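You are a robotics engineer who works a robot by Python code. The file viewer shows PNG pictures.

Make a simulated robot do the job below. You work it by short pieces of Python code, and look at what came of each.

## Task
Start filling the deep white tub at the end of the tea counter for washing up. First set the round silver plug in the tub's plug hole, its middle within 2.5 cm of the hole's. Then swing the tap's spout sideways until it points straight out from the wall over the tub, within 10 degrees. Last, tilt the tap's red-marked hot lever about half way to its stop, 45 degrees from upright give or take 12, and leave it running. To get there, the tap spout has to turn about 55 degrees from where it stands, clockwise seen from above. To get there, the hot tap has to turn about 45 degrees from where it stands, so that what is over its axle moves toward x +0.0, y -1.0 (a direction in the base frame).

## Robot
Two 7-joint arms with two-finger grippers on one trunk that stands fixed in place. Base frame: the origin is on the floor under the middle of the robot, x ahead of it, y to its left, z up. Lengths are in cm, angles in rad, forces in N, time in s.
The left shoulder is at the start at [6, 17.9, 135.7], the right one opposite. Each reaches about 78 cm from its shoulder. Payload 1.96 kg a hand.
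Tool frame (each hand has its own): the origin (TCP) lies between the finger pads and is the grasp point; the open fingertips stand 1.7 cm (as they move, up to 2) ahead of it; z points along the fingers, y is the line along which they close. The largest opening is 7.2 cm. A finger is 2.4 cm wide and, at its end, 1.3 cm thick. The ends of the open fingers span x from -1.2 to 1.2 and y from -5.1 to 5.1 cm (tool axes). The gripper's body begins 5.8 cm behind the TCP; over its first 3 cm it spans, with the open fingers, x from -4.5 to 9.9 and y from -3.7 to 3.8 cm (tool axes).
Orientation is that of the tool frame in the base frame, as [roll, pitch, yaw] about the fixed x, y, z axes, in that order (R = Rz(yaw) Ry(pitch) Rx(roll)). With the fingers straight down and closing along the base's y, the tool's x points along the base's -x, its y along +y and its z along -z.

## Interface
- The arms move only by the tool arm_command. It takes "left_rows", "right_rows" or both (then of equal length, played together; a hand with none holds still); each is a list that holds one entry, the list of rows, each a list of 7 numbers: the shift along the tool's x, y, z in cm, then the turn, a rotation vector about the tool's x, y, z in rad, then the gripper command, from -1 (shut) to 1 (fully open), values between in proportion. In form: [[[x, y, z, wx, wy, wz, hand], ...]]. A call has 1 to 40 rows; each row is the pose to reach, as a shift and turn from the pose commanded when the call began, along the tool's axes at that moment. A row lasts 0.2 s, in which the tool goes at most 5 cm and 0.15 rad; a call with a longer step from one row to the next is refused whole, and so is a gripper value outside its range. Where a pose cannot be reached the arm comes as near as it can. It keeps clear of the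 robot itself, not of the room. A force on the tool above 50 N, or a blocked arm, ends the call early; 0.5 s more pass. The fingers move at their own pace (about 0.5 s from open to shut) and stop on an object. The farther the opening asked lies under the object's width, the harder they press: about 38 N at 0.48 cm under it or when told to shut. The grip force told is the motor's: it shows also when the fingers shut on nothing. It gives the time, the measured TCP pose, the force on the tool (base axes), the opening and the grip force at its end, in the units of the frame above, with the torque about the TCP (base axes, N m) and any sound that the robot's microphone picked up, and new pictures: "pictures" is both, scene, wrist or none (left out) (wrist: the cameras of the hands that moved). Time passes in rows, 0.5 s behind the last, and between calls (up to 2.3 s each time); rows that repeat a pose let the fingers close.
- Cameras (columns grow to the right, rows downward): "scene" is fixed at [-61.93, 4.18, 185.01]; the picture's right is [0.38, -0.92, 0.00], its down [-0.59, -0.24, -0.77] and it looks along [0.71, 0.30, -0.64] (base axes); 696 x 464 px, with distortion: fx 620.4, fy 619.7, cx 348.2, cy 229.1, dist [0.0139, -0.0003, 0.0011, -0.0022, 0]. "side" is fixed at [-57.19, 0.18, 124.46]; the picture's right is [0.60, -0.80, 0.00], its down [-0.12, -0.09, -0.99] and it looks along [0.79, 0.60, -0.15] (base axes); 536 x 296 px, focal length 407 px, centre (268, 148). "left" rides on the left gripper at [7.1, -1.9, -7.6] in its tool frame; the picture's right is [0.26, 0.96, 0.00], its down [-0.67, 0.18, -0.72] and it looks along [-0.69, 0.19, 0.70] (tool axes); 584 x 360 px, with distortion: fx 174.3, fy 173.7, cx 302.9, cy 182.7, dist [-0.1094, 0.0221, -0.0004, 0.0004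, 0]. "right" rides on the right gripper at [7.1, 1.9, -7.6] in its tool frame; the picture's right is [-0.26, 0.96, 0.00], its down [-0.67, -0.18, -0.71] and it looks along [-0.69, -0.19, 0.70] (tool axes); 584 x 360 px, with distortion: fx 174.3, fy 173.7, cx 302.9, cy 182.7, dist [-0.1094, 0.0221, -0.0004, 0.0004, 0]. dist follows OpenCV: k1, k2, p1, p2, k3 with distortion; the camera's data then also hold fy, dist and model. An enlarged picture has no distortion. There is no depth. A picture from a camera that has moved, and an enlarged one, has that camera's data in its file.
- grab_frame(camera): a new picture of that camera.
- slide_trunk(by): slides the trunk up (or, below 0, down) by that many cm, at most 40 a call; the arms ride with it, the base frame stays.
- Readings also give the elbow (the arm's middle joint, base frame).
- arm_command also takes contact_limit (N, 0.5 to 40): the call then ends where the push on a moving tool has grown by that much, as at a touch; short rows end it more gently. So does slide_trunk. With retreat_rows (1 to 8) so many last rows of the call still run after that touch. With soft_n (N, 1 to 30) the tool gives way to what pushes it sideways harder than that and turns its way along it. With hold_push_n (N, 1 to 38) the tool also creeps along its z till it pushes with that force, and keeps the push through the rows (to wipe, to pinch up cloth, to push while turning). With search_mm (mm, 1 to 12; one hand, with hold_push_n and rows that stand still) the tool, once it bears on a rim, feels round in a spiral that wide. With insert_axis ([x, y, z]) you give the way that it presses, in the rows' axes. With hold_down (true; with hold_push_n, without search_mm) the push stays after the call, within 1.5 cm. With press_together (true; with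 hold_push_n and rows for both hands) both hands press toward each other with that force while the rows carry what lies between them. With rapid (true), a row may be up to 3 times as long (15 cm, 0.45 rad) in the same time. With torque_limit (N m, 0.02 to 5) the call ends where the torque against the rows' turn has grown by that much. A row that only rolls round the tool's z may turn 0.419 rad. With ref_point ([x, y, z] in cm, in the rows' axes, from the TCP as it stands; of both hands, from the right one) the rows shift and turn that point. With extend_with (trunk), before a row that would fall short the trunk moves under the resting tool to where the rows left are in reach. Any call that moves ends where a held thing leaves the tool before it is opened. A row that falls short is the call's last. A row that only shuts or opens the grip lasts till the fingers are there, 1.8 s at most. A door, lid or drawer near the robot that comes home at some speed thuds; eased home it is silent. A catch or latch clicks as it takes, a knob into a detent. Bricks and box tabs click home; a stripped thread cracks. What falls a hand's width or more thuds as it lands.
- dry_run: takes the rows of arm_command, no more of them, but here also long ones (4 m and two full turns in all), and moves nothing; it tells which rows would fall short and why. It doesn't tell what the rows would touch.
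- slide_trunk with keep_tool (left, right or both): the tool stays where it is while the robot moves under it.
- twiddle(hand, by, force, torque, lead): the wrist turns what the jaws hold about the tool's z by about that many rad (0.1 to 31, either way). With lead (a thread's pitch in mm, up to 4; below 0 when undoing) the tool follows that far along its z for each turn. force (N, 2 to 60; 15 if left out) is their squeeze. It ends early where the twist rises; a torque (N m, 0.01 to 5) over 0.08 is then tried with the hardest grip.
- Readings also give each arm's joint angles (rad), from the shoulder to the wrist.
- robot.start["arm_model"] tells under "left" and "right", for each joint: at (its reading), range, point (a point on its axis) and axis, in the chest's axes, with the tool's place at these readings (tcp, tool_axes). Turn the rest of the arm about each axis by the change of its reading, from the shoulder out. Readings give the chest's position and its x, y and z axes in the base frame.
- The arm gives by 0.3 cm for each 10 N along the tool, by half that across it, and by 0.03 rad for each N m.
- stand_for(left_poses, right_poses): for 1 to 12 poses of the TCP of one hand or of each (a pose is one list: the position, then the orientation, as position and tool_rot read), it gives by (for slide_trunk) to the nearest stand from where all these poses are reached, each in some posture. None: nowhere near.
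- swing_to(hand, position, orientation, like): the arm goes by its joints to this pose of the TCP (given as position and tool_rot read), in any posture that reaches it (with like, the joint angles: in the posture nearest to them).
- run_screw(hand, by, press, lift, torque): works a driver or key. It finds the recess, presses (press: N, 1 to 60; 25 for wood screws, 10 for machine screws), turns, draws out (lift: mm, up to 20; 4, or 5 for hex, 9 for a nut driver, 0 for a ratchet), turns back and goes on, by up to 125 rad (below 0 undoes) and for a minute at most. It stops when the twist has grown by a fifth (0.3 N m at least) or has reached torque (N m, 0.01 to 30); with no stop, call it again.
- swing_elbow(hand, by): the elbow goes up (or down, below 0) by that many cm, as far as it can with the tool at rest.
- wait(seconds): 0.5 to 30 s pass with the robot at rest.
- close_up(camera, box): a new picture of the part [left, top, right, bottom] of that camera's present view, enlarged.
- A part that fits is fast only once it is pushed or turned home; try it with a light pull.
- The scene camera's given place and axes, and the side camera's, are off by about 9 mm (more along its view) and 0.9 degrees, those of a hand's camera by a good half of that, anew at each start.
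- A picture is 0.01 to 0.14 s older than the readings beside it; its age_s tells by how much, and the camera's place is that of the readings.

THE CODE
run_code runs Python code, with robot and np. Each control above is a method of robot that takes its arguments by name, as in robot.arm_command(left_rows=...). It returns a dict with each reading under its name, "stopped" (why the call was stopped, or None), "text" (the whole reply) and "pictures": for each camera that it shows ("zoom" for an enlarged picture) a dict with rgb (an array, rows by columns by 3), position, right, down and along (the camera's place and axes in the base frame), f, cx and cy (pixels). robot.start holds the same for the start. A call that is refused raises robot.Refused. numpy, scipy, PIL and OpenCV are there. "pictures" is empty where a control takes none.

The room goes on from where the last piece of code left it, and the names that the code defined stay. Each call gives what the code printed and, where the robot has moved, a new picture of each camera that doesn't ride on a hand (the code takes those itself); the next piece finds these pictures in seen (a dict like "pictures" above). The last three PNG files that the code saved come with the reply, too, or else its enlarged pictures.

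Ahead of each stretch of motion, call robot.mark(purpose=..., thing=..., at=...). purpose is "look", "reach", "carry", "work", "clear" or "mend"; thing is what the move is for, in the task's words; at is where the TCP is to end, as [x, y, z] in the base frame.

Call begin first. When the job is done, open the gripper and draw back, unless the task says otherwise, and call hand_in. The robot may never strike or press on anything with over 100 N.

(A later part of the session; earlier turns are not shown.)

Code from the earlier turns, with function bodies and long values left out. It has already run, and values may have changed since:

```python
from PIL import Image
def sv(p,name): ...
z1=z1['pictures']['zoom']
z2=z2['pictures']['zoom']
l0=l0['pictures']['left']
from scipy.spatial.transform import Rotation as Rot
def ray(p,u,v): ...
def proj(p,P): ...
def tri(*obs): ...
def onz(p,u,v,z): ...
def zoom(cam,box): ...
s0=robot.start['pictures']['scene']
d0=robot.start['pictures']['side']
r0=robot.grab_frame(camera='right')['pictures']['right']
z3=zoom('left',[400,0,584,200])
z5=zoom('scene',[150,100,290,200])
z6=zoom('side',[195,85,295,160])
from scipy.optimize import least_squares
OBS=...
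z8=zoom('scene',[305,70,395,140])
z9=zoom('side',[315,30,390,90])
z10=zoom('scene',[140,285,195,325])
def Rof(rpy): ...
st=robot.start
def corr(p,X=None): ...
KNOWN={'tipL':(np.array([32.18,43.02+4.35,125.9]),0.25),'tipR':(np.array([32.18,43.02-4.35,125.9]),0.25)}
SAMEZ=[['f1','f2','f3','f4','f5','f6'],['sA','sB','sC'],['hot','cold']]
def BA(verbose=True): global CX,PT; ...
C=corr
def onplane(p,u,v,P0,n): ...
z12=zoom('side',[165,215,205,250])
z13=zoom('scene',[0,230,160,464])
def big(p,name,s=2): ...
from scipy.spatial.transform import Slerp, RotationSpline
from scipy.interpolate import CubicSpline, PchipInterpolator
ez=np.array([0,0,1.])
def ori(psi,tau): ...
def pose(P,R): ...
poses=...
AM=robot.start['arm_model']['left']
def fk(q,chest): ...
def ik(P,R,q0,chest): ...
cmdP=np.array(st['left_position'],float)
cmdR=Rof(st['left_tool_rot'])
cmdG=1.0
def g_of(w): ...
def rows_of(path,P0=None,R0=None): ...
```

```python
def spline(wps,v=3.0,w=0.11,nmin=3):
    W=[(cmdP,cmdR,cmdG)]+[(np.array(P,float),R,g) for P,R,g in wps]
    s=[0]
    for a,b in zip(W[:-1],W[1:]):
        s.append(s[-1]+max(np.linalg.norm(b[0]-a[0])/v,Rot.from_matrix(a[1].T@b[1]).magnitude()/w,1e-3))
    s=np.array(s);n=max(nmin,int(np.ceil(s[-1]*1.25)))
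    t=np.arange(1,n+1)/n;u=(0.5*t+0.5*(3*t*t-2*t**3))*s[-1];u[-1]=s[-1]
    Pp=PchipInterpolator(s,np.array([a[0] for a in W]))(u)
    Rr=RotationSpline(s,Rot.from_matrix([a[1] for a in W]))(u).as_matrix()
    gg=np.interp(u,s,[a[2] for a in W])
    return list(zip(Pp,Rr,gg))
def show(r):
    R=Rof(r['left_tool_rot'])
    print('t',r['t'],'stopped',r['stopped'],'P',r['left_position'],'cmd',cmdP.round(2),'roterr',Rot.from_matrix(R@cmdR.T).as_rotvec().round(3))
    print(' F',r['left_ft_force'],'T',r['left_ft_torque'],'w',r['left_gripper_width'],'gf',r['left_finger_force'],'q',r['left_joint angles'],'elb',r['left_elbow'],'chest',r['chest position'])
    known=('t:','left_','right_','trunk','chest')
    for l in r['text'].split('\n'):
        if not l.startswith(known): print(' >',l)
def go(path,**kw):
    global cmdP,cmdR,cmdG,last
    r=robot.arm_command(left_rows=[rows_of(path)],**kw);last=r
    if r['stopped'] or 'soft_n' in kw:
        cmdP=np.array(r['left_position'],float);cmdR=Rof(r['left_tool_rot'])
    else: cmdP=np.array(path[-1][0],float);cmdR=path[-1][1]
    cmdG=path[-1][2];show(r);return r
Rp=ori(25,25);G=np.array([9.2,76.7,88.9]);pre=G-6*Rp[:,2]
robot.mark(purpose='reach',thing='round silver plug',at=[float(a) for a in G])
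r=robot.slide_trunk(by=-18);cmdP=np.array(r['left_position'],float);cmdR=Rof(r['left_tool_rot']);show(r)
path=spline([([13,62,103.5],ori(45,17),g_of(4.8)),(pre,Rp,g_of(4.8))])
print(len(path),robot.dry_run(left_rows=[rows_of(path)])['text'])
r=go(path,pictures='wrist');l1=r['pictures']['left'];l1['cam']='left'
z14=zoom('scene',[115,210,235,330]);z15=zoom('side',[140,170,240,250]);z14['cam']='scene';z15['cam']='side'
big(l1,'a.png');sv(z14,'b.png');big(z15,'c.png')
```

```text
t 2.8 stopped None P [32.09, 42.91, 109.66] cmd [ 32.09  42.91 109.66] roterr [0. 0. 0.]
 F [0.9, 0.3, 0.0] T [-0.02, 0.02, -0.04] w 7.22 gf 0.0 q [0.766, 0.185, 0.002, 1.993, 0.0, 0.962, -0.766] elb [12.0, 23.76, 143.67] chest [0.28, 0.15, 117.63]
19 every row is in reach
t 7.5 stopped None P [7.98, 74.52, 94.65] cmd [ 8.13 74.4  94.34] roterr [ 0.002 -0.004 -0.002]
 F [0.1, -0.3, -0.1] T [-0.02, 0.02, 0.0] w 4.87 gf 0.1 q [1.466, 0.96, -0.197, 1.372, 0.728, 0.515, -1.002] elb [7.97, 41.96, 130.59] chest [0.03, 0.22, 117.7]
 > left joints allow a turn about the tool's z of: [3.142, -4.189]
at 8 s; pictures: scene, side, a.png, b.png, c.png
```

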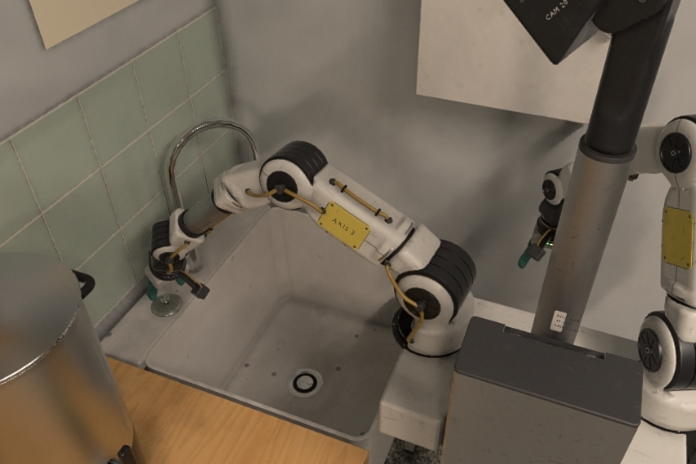

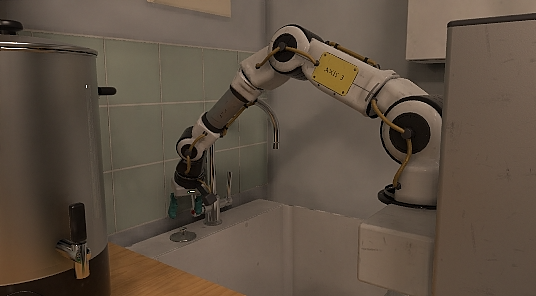

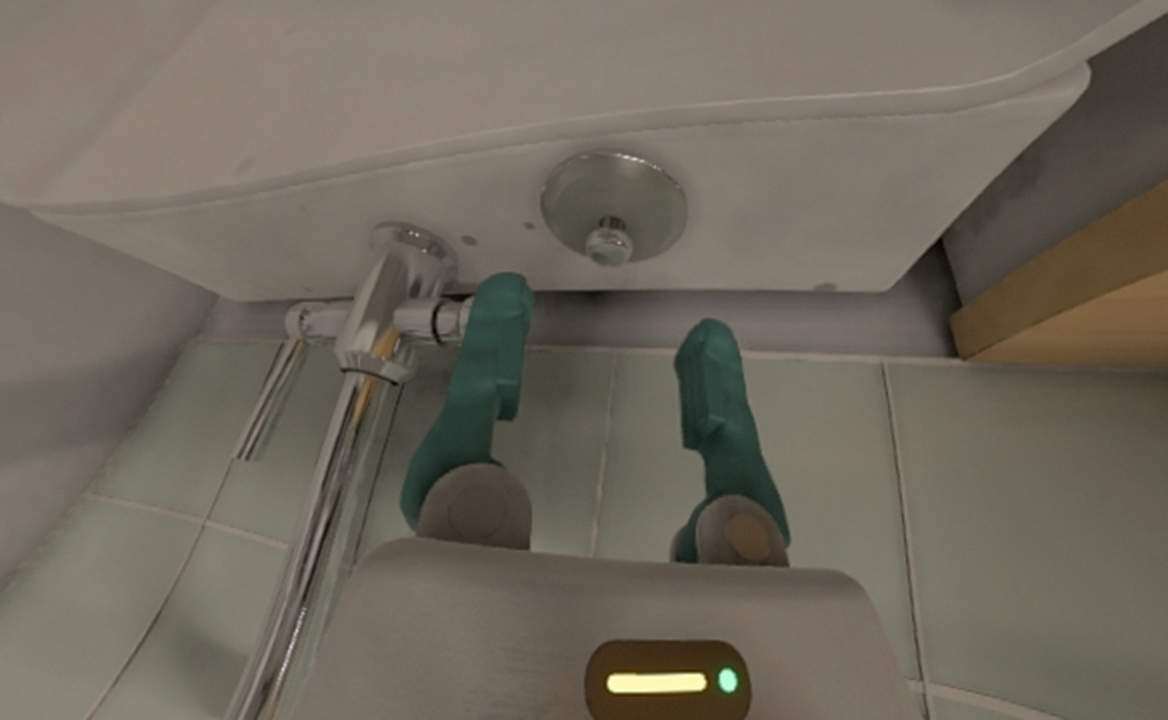

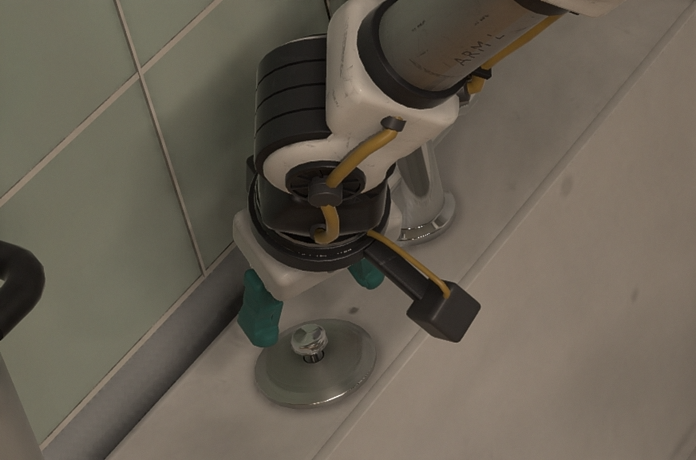

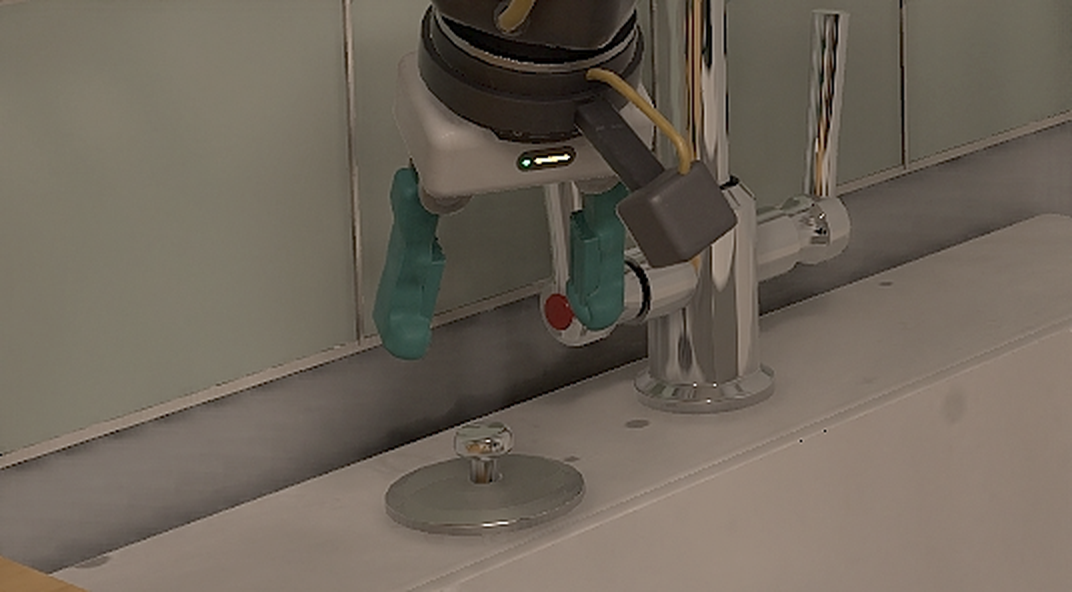

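```python
z16=zoom('left',[220,65,360,150]);z16['cam']='left'
z17=zoom('left',[90,90,250,250]);z17['cam']='left'
big(z16,'a.png');big(z17,'b.png')
for k in ['sA','sB','knob']: print(k,2*proj(C(z16),PT[k]))
for k in ['sA','sC','cold']: print(k,2*proj(C(z17),PT[k]))
```

```text
sA [158.03750973 468.29056891]
sB [394.58659328 414.77301859]
knob [681.78794224 538.26236818]
sA [892.20326696 161.10751821]
sC [536.92104536 251.82740029]
cold [381.12745758 613.49646967]
at 8 s; pictures: a.png, b.png
```

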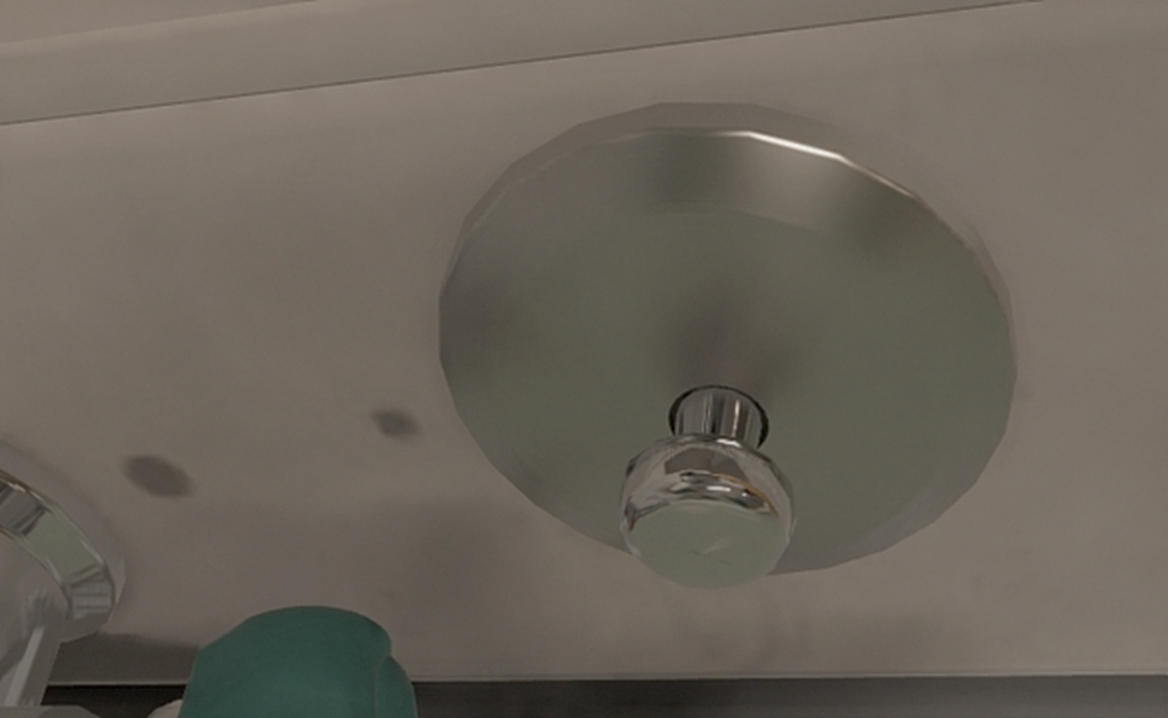

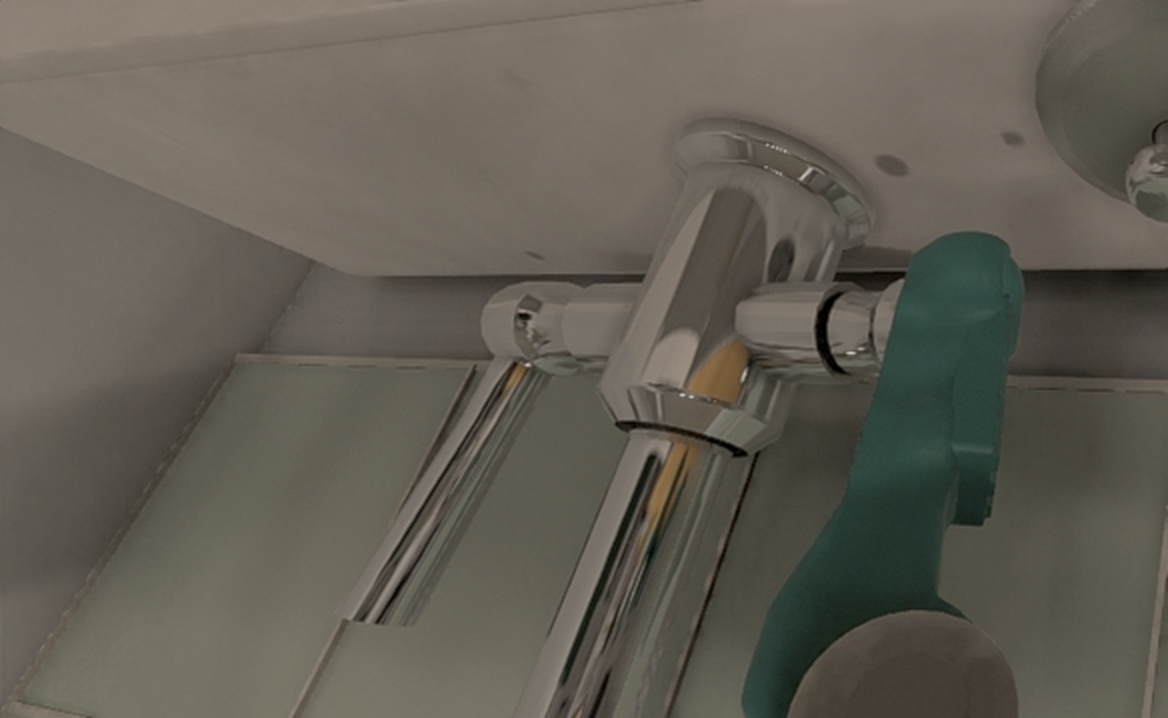

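```python
OBS['sA'].append((z16,78.5,237.5));OBS['sB'].append((z16,197.5,211.5));OBS['sB'].append((z10,451,70));OBS['sB'].append((z12,350,144))
OBS['sC'].append((z17,267.5,127.5));OBS['cold'].append((z17,189.5,309.5))
OBS['knob']=[(z10,315,144),(z12,250,109),(z16,353,272)]
OBS['kbase']=[(z10,331,204),(z12,252,165),(z16,359,211)]
OBS['pivL']=[(z9,203,97),(l0,373.5,268.5)];OBS['pivR']=[(z9,301,91),(z8,415,178),(l0,238,256)]
def BA(verbose=True):
    global CX,PT
    names=list(OBS)
    x0=np.concatenate([np.zeros(18)]+[tri(*OBS[k])[0] for k in names])
    def res(x):
        r=[]
        for i,(st_,sr) in enumerate([(0.55,0.009),(0.55,0.009),(0.3,0.005)]):
            r+=list(x[6*i:6*i+3]/(st_*np.array([1,1,1.5])))+list(x[6*i+3:6*i+6]/sr)
        P={k:x[18+3*j:21+3*j] for j,k in enumerate(names)}
        cache={}
        for k in names:
            for p,u,v in OBS[k]:
                if id(p) not in cache: cache[id(p)]=corr(p,x)
                sg=max(1.0,p['f']*0.08/np.linalg.norm(P[k]-p['position']))
                if k[0] not in 'fskp': sg*=2
                r+=list((proj(cache[id(p)],P[k])-[u,v])/sg)
            if k in KNOWN: r+=list((P[k]-KNOWN[k][0])/KNOWN[k][1])
        for g in SAMEZ:
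            zz=np.array([P[k][2] for k in g]);r+=list((zz-zz.mean())/0.05)
        a,b=P['pivL'],P['pivR'];r+=[((a[1]+b[1])/2-43.0)/0.05,(a[0]-b[0])/0.03,(a[2]-b[2])/0.03]
        return np.array(r)
    s=least_squares(res,x0)
    CX=s.x[:18];PT={k:s.x[18+3*j:21+3*j] for j,k in enumerate(names)}
    Cv=np.linalg.inv(s.jac.T@s.jac);sd=np.sqrt(np.diag(Cv))
    if verbose:
        print('cost',s.cost,len(s.fun),CX.round(3))
        for j,k in enumerate(names): print(k,PT[k].round(2),sd[18+3*j:21+3*j].round(2),[tuple((proj(corr(p),PT[k])-[u,v]).round(1).tolist()) for p,u,v in OBS[k]])
BA()
print('knob dia',np.linalg.norm(onz(C(z16),310,255,PT['knob'][2]-0.5)-onz(C(z16),397,260,PT['knob'][2]-0.5)))
Pn=np.array(last['left_position']);Rn=Rof(last['left_tool_rot'])
for s_ in (1,-1):
    for zz in (0.8,2.0): print(s_,zz,2*proj(C(z15),Pn+Rn@[0,s_*3.1,zz]),2*proj(C(l1),Pn+Rn@[0,s_*3.1,zz]))
print('tip low',onplane(C(z15),204,179.5,Pn+Rn@[0,3.1,1.5],[0.65,0.75,0]),onplane(C(z15),300,165,Pn+Rn@[0,-3.1,1.5],[0.65,0.75,0]))
```

```text
cost 7.787080315428573 148 [ 0.43   0.139 -0.25  -0.002 -0.006  0.011 -0.067 -0.05   0.129 -0.003
  0.005  0.003  0.108 -0.198  0.311  0.001 -0.002 -0.006]
red [14.51 79.   90.92] [0.17 0.29 0.23] [(0.7, 0.8), (0.8, 0.6), (1.9, 1.3)]
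hot [14.27 78.96 99.5 ] [0.15 0.26 0.18] [(-0.9, 0.6), (-0.4, 0.0), (-1.1, -0.3)]
cold [29.25 79.06 99.47] [0.21 0.23 0.18] [(-0.2, 0.6), (0.0, -1.7), (0.6, 0.3), (-0.3, -0.1)]
sA [17.66 78.45 85.94] [0.15 0.26 0.2 ] [(0.2, 0.1), (0.4, 0.0), (0.4, 0.1), (0.3, 0.4)]
sB [13.66 77.69 85.94] [0.13 0.25 0.2 ] [(-0.2, -0.3), (-0.2, -0.3), (-0.3, -0.1), (0.1, 0.4), (-0.2, -0.1)]
sC [36.27 82.46 85.95] [0.22 0.27 0.2 ] [(0.2, -0.5), (0.2, 0.4), (0.5, -0.2), (0.3, -0.2)]
tip [ 36.91  67.85 106.32] [0.3  0.27 0.24] [(1.8, 0.9), (-0.1, 0.3), (1.5, 1.2)]
drain [21.95 51.83 55.1 ] [0.21 0.29 0.48] [(-0.5, -0.1), (-0.4, -0.0)]
f1 [21.53 60.43 54.82] [0.18 0.29 0.37] [(-0.3, -0.2), (-0.3, -0.1)]
f2 [21.43 68.32 54.83] [0.19 0.32 0.37] [(-0.2, 0.2), (-0.1, 0.1)]
f3 [29.11 63.26 54.83] [0.21 0.3  0.38] [(-0.2, 0.2), (-0.1, 0.1)]
f4 [29.16 45.79 54.83] [0.21 0.24 0.38] [(-0.0, 0.3), (0.0, 0.2)]
f5 [41.17 45.48 54.82] [0.24 0.25 0.38] [(-0.4, -0.5), (-0.5, -0.3)]
f6 [17.72 66.03 54.82] [0.17 0.31 0.37] [(-0.0, -0.2), (-0.0, -0.1)]
knob [ 9.03 76.96 88.61] [0.12 0.26 0.21] [(0.1, 0.4), (-0.4, -0.4), (-0.5, -0.3)]
tipL [ 32.1   47.49 125.95] [0.21 0.14 0.17] [(4.1, -1.0), (-1.2, 0.7)]
tipR [ 32.2   38.68 125.93] [0.21 0.14 0.17] [(0.5, 0.6), (-0.3, -0.0)]
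kbase [ 9.13 77.09 86.78] [0.12 0.25 0.21] [(0.8, 1.8), (-0.6, -0.4), (-0.9, 0.6)]
pivL [ 31.1   45.5  132.56] [0.19 0.07 0.16] [(-0.3, -0.1), (0.2, 0.1)]
pivR [ 31.1   40.47 132.56] [0.19 0.07 0.16] [(0.5, 0.1), (-0.4, -1.1), (0.8, -0.7)]
knob dia 1.996556492951514
1 0.8 [407.91536215 310.04603726] [695.16534613 367.47085469]
1 2.0 [405.16950695 337.43741117] [689.19728649 343.22924656]
-1 0.8 [589.43475678 282.54931773] [504.06626202 328.74974481]
-1 2.0 [585.67736261 309.33740738] [511.94697899 305.06206092]
tip low [ 5.45956297 76.4042389  92.14653385] [11.36256589 73.51899668 92.14897456]
at 8 s; pictures: none, as the robot has not moved
```

```python
def sync():
    global cmdP,cmdR
    cmdP=np.array(last['left_position'],float);cmdR=Rof(last['left_tool_rot'])
sync()
G=np.array([8.85,76.55,89.35])
robot.mark(purpose='reach',thing='round silver plug',at=[float(a) for a in G])
r=go(spline([(G,Rp,g_of(4.2))],v=0.8),contact_limit=5)
if not r['stopped']:
    r=go([(cmdP,cmdR,-1)],pictures='wrist');l2=r['pictures']['left'];l2['cam']='left';big(l2,'a.png')
z15=zoom('side',[150,195,230,255]);z15['cam']='side';big(z15,'c.png')
```

```text
t 10.4 stopped None P [8.82, 76.37, 89.32] cmd [ 8.85 76.55 89.35] roterr [ 0.001 -0.001 -0.   ]
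 F [-0.9, 0.6, 0.2] T [0.02, 0.0, 0.0] w 4.27 gf 0.1 q [1.47, 1.161, -0.185, 1.178, 0.73, 0.501, -0.972] elb [8.19, 43.98, 125.41] chest [0.04, 0.23, 117.7]
 > left joints allow a turn about the tool's z of: [2.967, -4.189]
t 11.1 stopped None P [8.79, 76.35, 89.33] cmd [ 8.85 76.55 89.35] roterr [0.003 0.003 0.005]
 F [0.5, -1.3, 0.4] T [0.02, 0.02, -0.03] w 2.02 gf 38.1 q [1.466, 1.159, -0.187, 1.183, 0.731, 0.492, -0.967] elb [8.16, 43.76, 125.35] chest [0.04, 0.2, 117.7]
 > left joints allow a turn about the tool's z of: [2.967, -4.189]
at 11 s; pictures: scene, side, a.png, c.png
```

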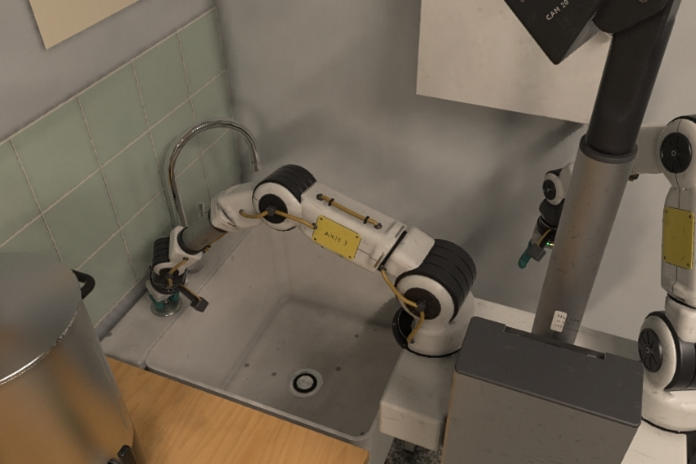

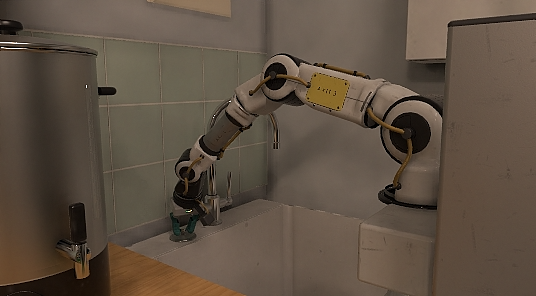

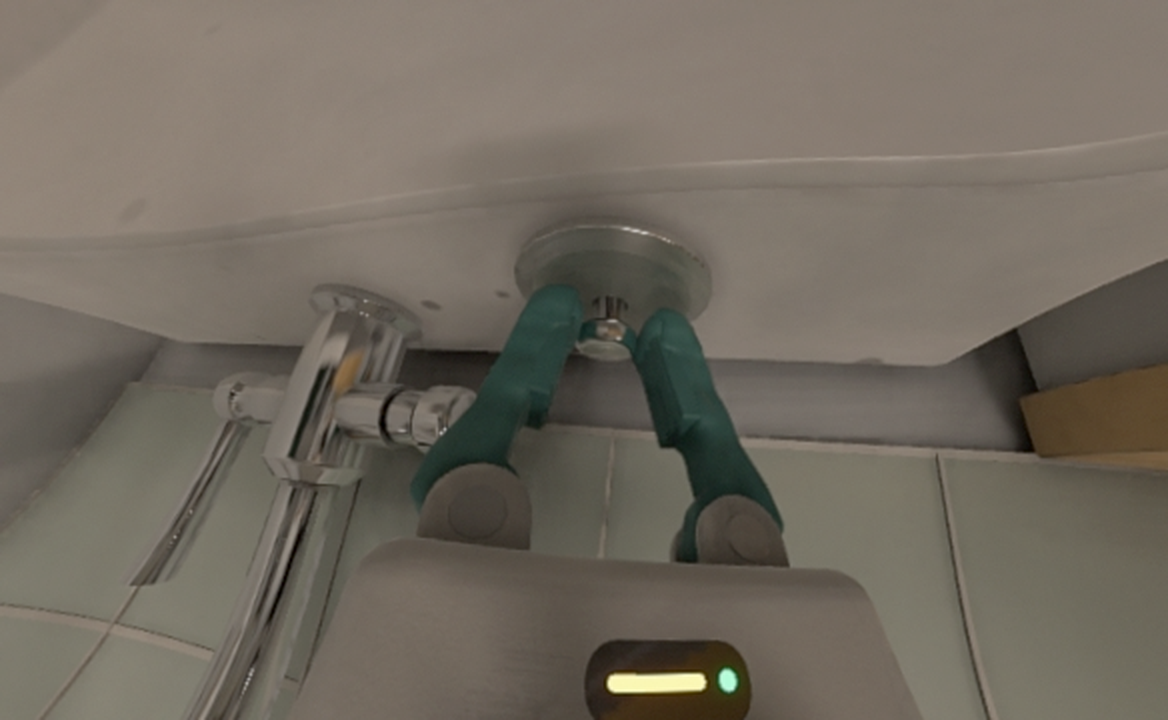

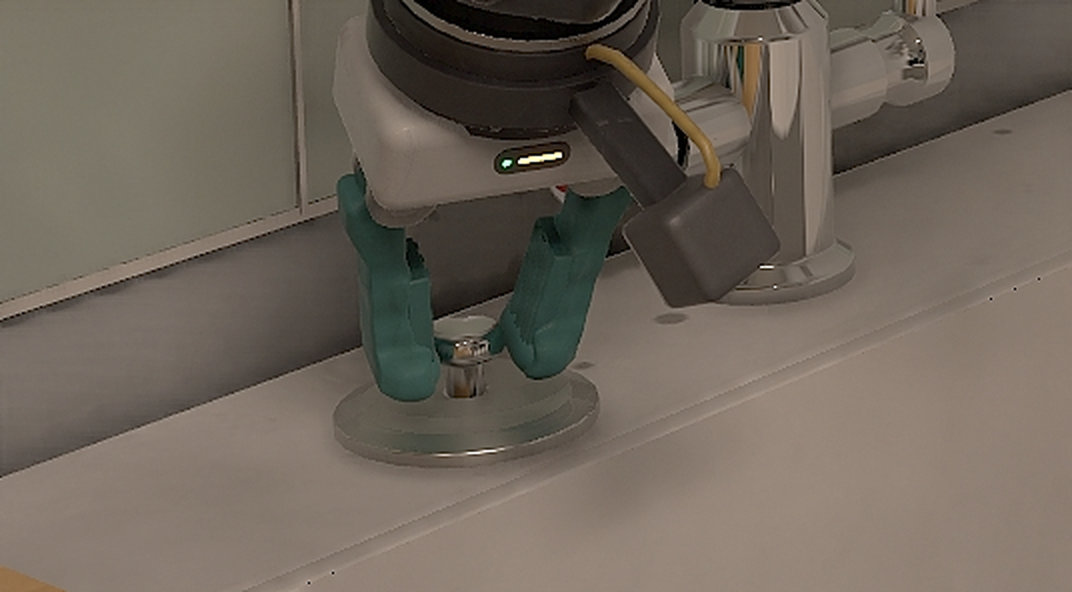

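```python
off=np.array([9.06,77.0,85.94])-np.array(last['left_position'])
D=np.array([21.95,51.83,55.15])-off;print(D)
robot.mark(purpose='carry',thing='round silver plug',at=[float(a) for a in D])
path=spline([([8.5,75.7,92.3],Rp,-1),([8.5,71.5,94.3],Rp,-1),([13,61,91.5],Rp,-1),([20.3,52.5,76],Rp,-1),(D+[0,0,4],Rp,-1)],v=2.4)
print(len(path),robot.dry_run(left_rows=[rows_of(path)])['text'])
r=go(path,pictures='wrist');l3=r['pictures']['left'];l3['cam']='left';big(l3,'a.png')
z18=zoom('scene',[250,325,370,410]);z18['cam']='scene';big(z18,'b.png')
z19=zoom('left',[235,85,375,195]);z19['cam']='left';big(z19,'c.png')
```

```text
[21.68 51.18 58.54]
28 every row is in reach
t 17.2 stopped None P [21.58, 51.16, 62.19] cmd [21.68 51.18 62.54] roterr [0.004 0.005 0.006]
 F [-0.8, -0.1, 0.0] T [-0.01, 0.02, 0.0] w 2.02 gf 38.3 q [1.717, 1.847, 0.483, 1.477, 0.297, -0.567, -1.077] elb [3.88, 42.97, 107.31] chest [0.02, 0.19, 117.55]
 > left joints allow a turn about the tool's z of: [4.189, -4.887]
at 17 s; pictures: scene, side, a.png, b.png, c.png
```

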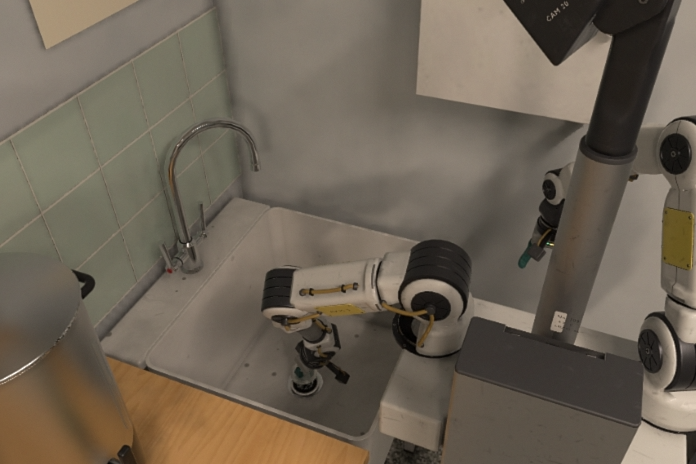

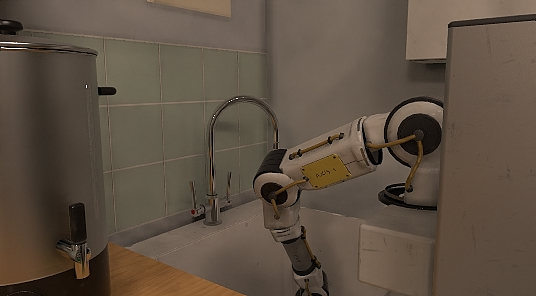

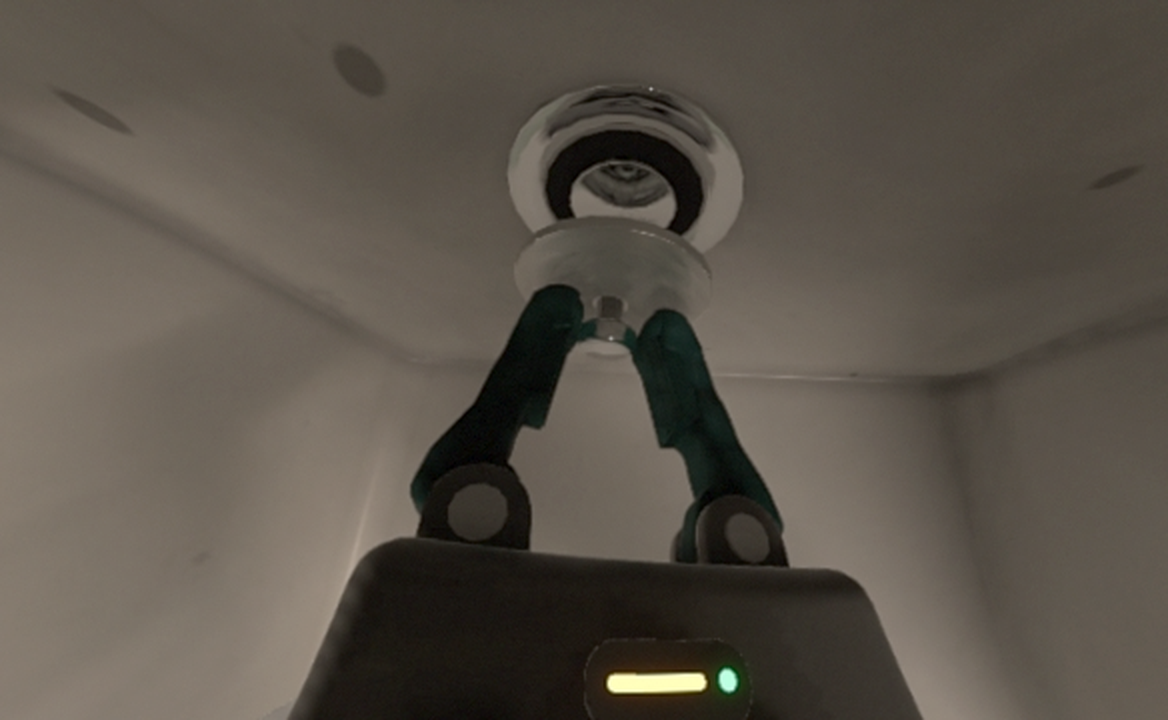

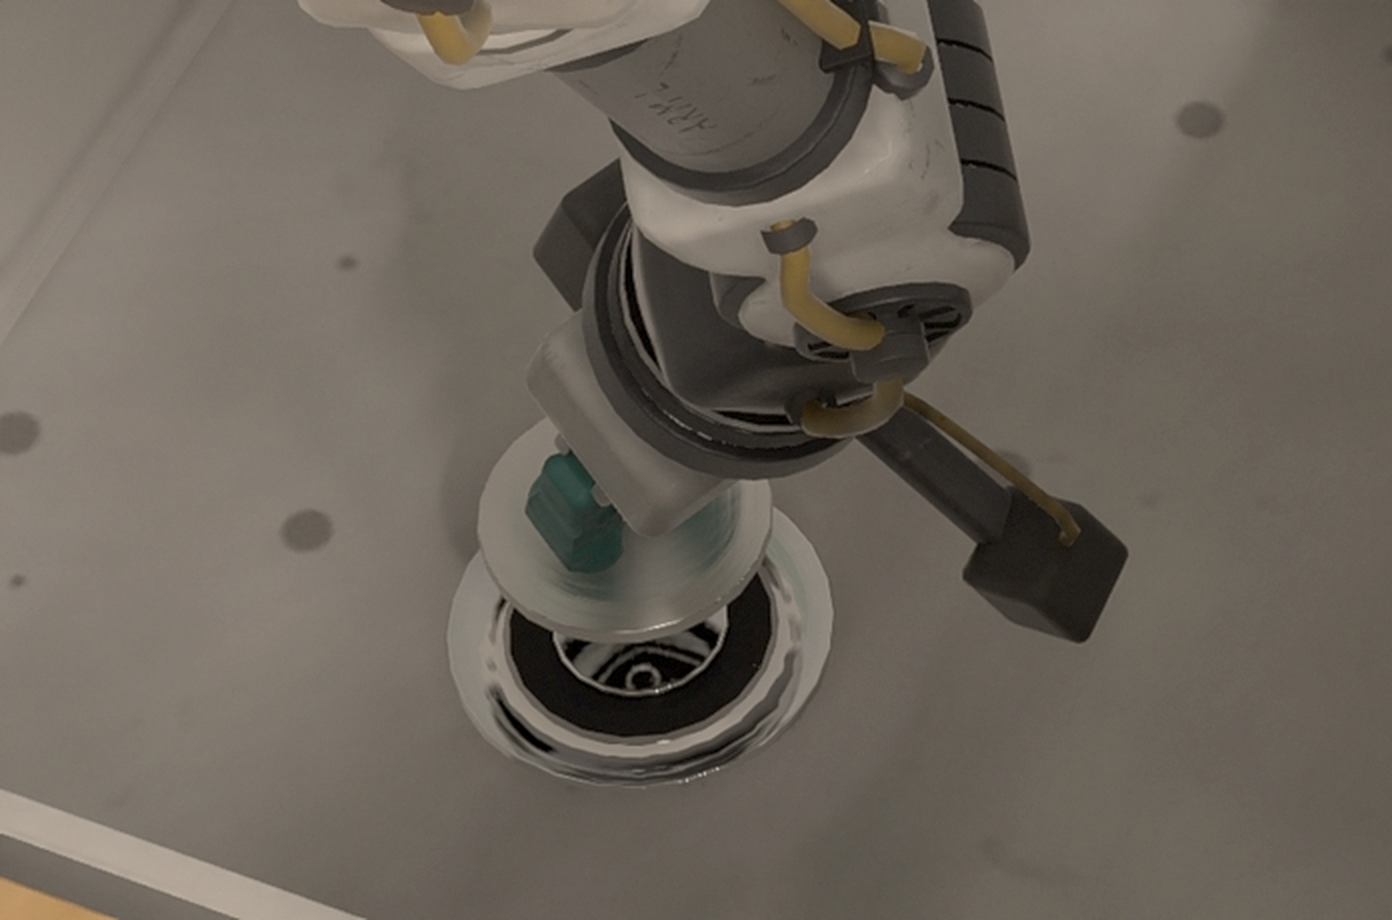

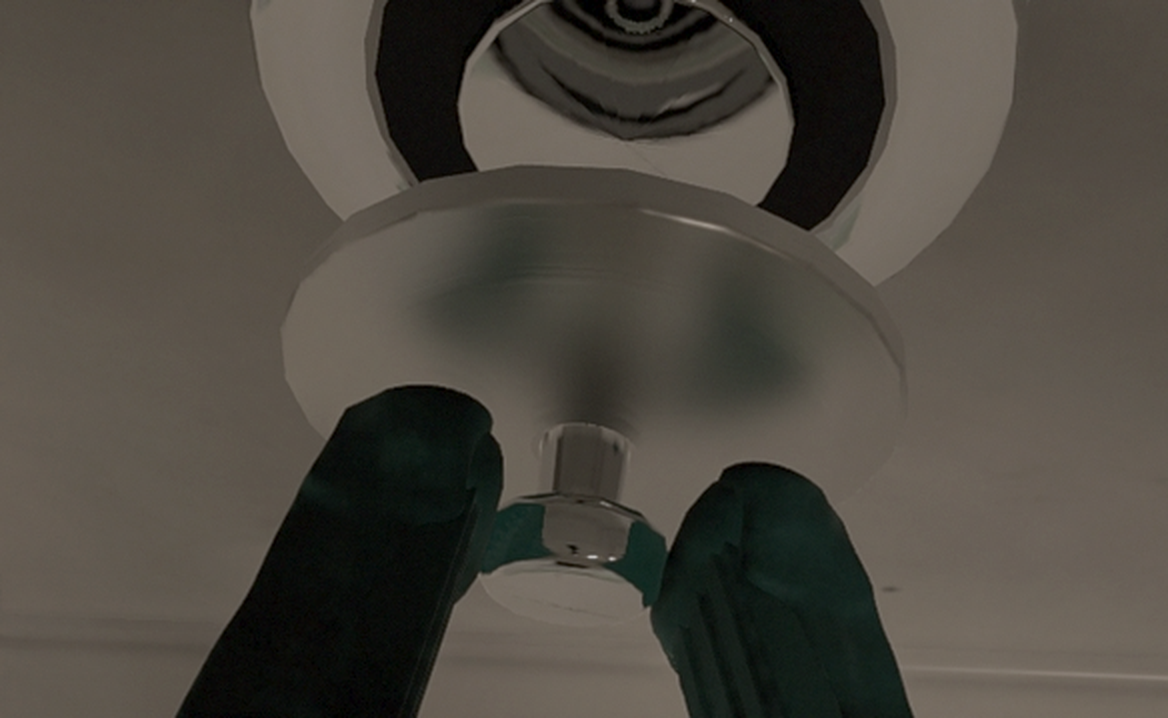

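```python
OBS['f4'].append((l3,179.5,35.5));OBS['f5'].append((l3,46,55.5));OBS['drain'].append((z19,312,69))
BA(False);print(PT['drain'],PT['f4'],PT['knob'],PT['kbase'])
print('plug now',np.array(last['left_position'])+off, tri((C(z18),312.5,260),(C(z19),294,210)))
```

```text
[21.79042078 51.70757877 55.28538125] [29.00561785 45.66557657 54.91812112] [ 9.0345521  76.92504822 88.59236865] [ 9.14455392 77.05996319 86.76790165]
plug now [21.85 51.81 58.8 ] (array([21.74, 51.78, 59.2 ]), [0.07, 0.07])
at 17 s; pictures: none, as the robot has not moved
```

```python
sync()
D=np.array([21.6,51.08,58.0])
robot.mark(purpose='carry',thing='round silver plug',at=[21.6,51.08,58.4])
P0=cmdP.copy()
fr=np.cumsum([0.5,0.5,0.5,0.5,0.45,0.4,0.3,0.25,0.2,0.2,0.2,0.2]);fr/=fr[-1]
r=go([(P0+(D-P0)*f,cmdR,-1) for f in fr],contact_limit=4,pictures='wrist');l4=r['pictures']['left'];l4['cam']='left';big(l4,'a.png')
```

```text
t 20.2 stopped stopped in row 12 (left hand): the force on the tool changed by as much as was asked; the commanded pose now lies on the row's line, as far along as the tool got P [21.73, 51.12, 58.3] cmd [21.73 51.12 58.3 ] roterr [0. 0. 0.]
 F [0.3, 0.1, 0.7] T [0.02, -0.04, 0.03] w 2.02 gf 37.8 q [1.684, 1.991, 0.49, 1.278, 0.26, -0.51, -1.08] elb [4.87, 41.42, 103.75] chest [0.01, 0.17, 117.6]
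 > left joints allow a turn about the tool's z of: [3.491, -1.396]
 > stopped in row 12 (left hand): the force on the tool changed by as much as was asked; the commanded pose now lies on the row's line, as far along as the tool got
at 20 s; pictures: scene, side, a.png
```

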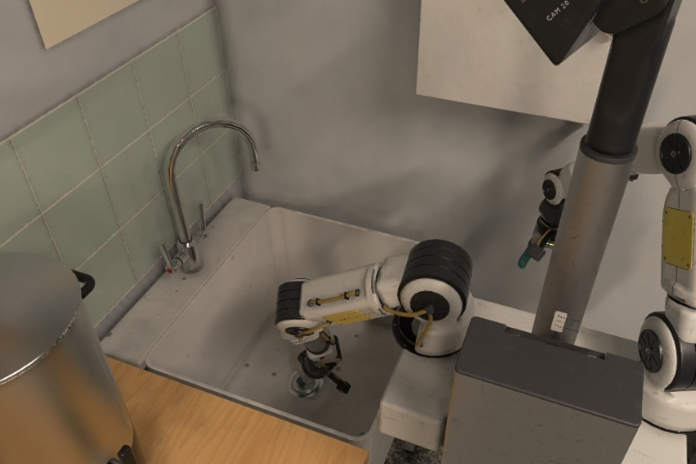

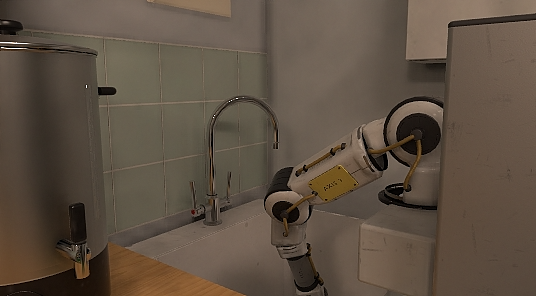

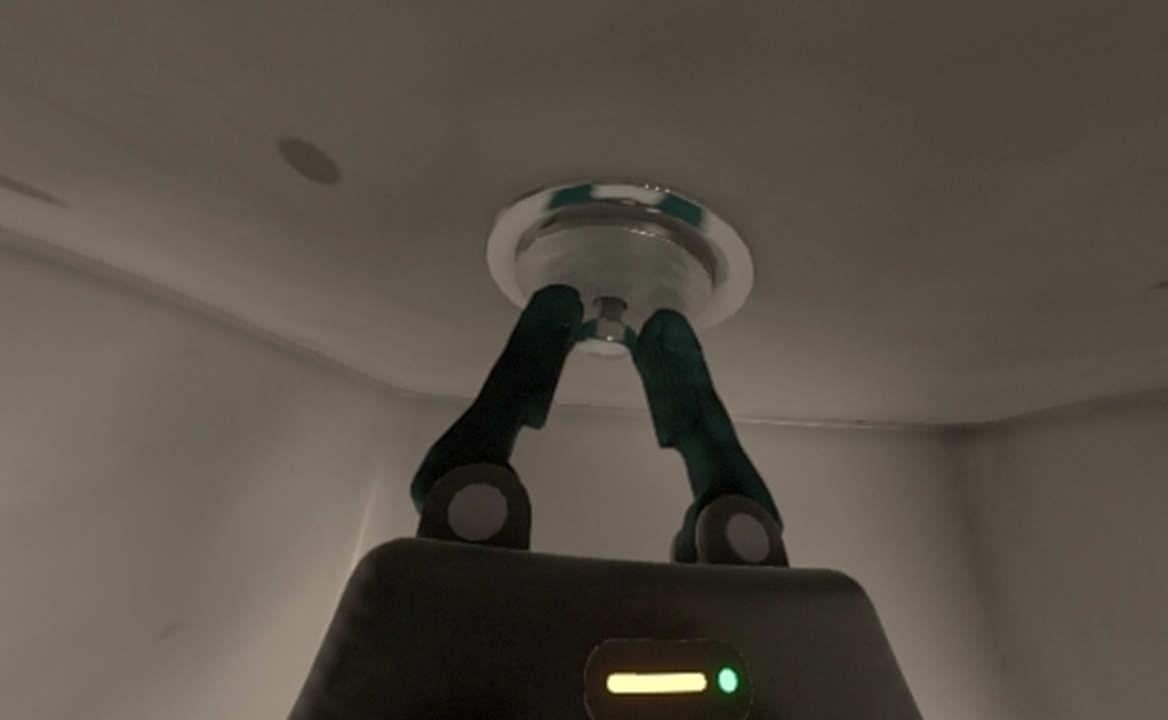

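```python
print({k:PT[k].round(2) for k in ['hot','cold','red','tip']})
print('collar',tri((C(z1),335,162),(C(z2),290,116),(C(z17),341,221),(C(z3),274,131)))
AX=np.array([21.72,78.97,0]);NZ=np.array([PT['tip'][0],PT['tip'][1],110.0])
a0=np.degrees(np.arctan2(NZ[0]-AX[0],AX[1]-NZ[1]));print(a0,np.linalg.norm((NZ-AX)[:2]))
Rs=ori(-10,70);GS=NZ+0.2*Rs[:,2]
up=spline([(cmdP+[-0.3,-0.6,5],cmdR,g_of(5)),([24,50,76],ori(20,38),g_of(5.5)),([32,53,99],ori(2,62),g_of(6)),(GS-7*Rs[:,2]-[0,0,1.8],Rs,g_of(6)),(GS,Rs,g_of(6))],v=2.8)
def sim(path,every=3):
    q=np.array(last['left_joint angles']);ch=np.array(last['chest position'])
    for i,(P,R,g) in enumerate(path):
        q,e=ik(P,R,q,ch);pts=fk(q,ch)[2]
        if i%every==0 or i==len(path)-1: print(i,np.round(P,1),q.round(2),round(e,2),pts[3].round(0),pts[5].round(0))
arc=[(AX+Rot.from_euler('z',-a,degrees=True).as_matrix()@(GS-AX),Rot.from_euler('z',-a,degrees=True).as_matrix()@Rs,0) for a in np.linspace(0,a0,10)[1:]]
sim(up+arc,2)
print(len(up),robot.dry_run(left_rows=[rows_of(up+arc[::2])])['text'])
```

```text
{'hot': array([14.26, 78.92, 99.47]), 'cold': array([29.24, 79.02, 99.44]), 'red': array([14.49, 78.93, 90.92]), 'tip': array([ 36.88,  67.78, 106.3 ])}
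collar (array([21.89, 78.94, 94.01]), [0.16, 0.22, 0.2, 0.32])
53.5734682176363 18.84383049713224
0 [21.6 50.9 59.5] [ 1.49  1.87  0.32  1.33  0.22 -0.48 -0.72] 0.0 [  9.  43. 107.] [18. 44. 77.]
2 [21.4 50.6 62.6] [ 1.29  1.7   0.14  1.5   0.12 -0.5  -0.32] 0.0 [ 14.  43. 111.] [18. 43. 80.]
4 [21.7 50.3 66.3] [ 1.19  1.56  0.06  1.68  0.08 -0.56 -0.14] 0.0 [ 16.  43. 115.] [18. 43. 83.]
6 [22.6 50.1 70.7] [ 1.1   1.42  0.03  1.85  0.11 -0.67 -0.04] 0.0 [ 18.  42. 118.] [19. 41. 87.]
8 [23.9 50.  75.5] [ 1.02  1.29  0.02  2.    0.19 -0.8   0.02] 0.0 [ 20.  41. 122.] [20. 39. 90.]
10 [25.2 50.1 80.5] [ 0.93  1.15  0.01  2.13  0.32 -0.89  0.05] 0.0 [ 21.  39. 126.] [21. 38. 94.]
12 [26.9 50.6 85.9] [ 0.83  0.99  0.01  2.22  0.48 -0.93  0.03] 0.0 [ 22.  36. 130.] [23. 37. 98.]
14 [28.8 51.4 91.2] [ 0.74  0.84  0.01  2.25  0.69 -0.92 -0.04] 0.0 [ 22.  33. 133.] [ 26.  36. 102.]
16 [30.8 52.3 96.2] [ 0.67  0.72  0.    2.23  0.92 -0.91 -0.18] 0.0 [ 22.  30. 136.] [ 29.  36. 106.]
18 [ 32.9  53.6 100.9] [ 0.61  0.64  0.    2.15  1.15 -0.93 -0.37] 0.0 [ 21.  29. 137.] [ 33.  37. 109.]
20 [ 35.4  55.9 105.8] [ 0.59  0.6   0.    1.99  1.36 -0.97 -0.59] 0.0 [ 21.  28. 138.] [ 37.  39. 113.]
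22 [ 37.4  58.9 109.4] [ 0.61  0.62  0.    1.81  1.48 -1.   -0.77] 0.0 [ 21.  28. 138.] [ 40.  41. 116.]
24 [ 38.   61.8 110.5] [ 0.64  0.67 -0.    1.68  1.5  -1.   -0.85] 0.0 [ 21.  30. 137.] [ 41.  44. 117.]
26 [ 37.6  65.1 110.4] [ 0.7   0.73 -0.    1.59  1.48 -0.95 -0.89] 0.0 [ 21.  31. 136.] [ 41.  48. 117.]
28 [ 36.8  68.  109.9] [ 0.76  0.78 -0.    1.51  1.46 -0.9  -0.92] 0.0 [ 21.  33. 134.] [ 40.  51. 116.]
30 [ 34.3  65.1 109.9] [ 0.81  0.59 -0.    1.86  1.09 -0.77 -0.65] 0.0 [ 18.  31. 138.] [ 34.  47. 116.]
32 [ 31.1  62.8 109.9] [ 0.93  0.44  0.01  2.11  0.61 -0.71 -0.35] 0.0 [ 15.  30. 141.] [ 27.  46. 116.]
34 [ 27.6  61.2 109.9] [ 1.1   0.35  0.01  2.28  0.04 -0.71 -0.02] 0.0 [ 11.  29. 142.] [ 20.  45. 116.]
36 [ 23.8  60.4 109.9] [ 1.32  0.31 -0.01  2.34 -0.56 -0.78  0.27] 0.0 [  9.  29. 142.] [ 13.  46. 116.]
37 [ 21.8  60.3 109.9] [ 1.43  0.32 -0.01  2.32 -0.84 -0.85  0.39] 0.0 [  7.  30. 142.] [ 10.  47. 116.]
29 every row is in reach
at 20 s; pictures: scene, side
```

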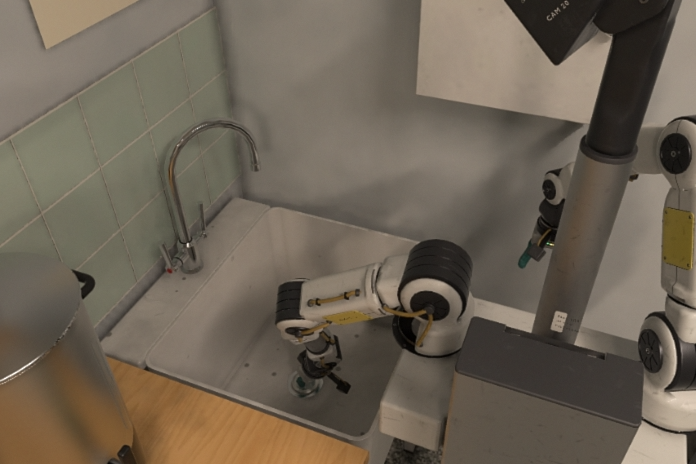

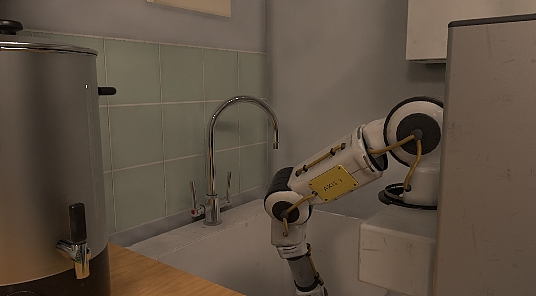

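```python
robot.mark(purpose='clear',thing='round silver plug',at=[float(a) for a in cmdP])
r=go([(cmdP,cmdR,g_of(5))])
robot.mark(purpose='reach',thing='tap spout',at=[float(a) for a in GS])
up=spline([(cmdP+[-0.1,-0.3,5],cmdR,g_of(5)),([24.5,52,76],ori(20,38),g_of(5.5)),([33,55.5,100],ori(2,62),g_of(6)),(GS-6*Rs[:,2]-[0,0,2.0],Rs,g_of(6)),(GS,Rs,g_of(6))],v=2.6)
r=go(up,pictures='wrist');l5=r['pictures']['left'];l5['cam']='left';big(l5,'a.png')
z20=zoom('scene',[265,355,345,410]);z20['cam']='scene';big(z20,'b.png',1)
z21=zoom('side',[240,100,330,170]);z21['cam']='side';big(z21,'c.png')
```

```text
t 21.0 stopped None P [21.73, 51.15, 58.49] cmd [21.73 51.12 58.3 ] roterr [0. 0. 0.]
 F [0.6, -0.1, -0.7] T [-0.02, 0.01, -0.01] w 5.04 gf 0.1 q [1.681, 1.991, 0.49, 1.274, 0.265, -0.506, -1.082] elb [4.87, 41.42, 103.75] chest [0.02, 0.18, 117.6]
 > left joints allow a turn about the tool's z of: [3.491, -1.396]
t 27.7 stopped None P [36.91, 68.23, 109.95] cmd [ 36.85  67.97 109.93] roterr [0.001 0.002 0.003]
 F [-0.3, 0.0, -0.3] T [0.03, -0.03, -0.01] w 5.94 gf 0.0 q [1.52, 1.225, 1.197, 1.52, 0.728, -1.501, -1.243] elb [10.63, 43.52, 125.6] chest [0.16, 0.11, 117.65]
 > left joints allow a turn about the tool's z of: [1.92, -5.236]
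at 28 s; pictures: scene, side, a.png, b.png, c.png
```

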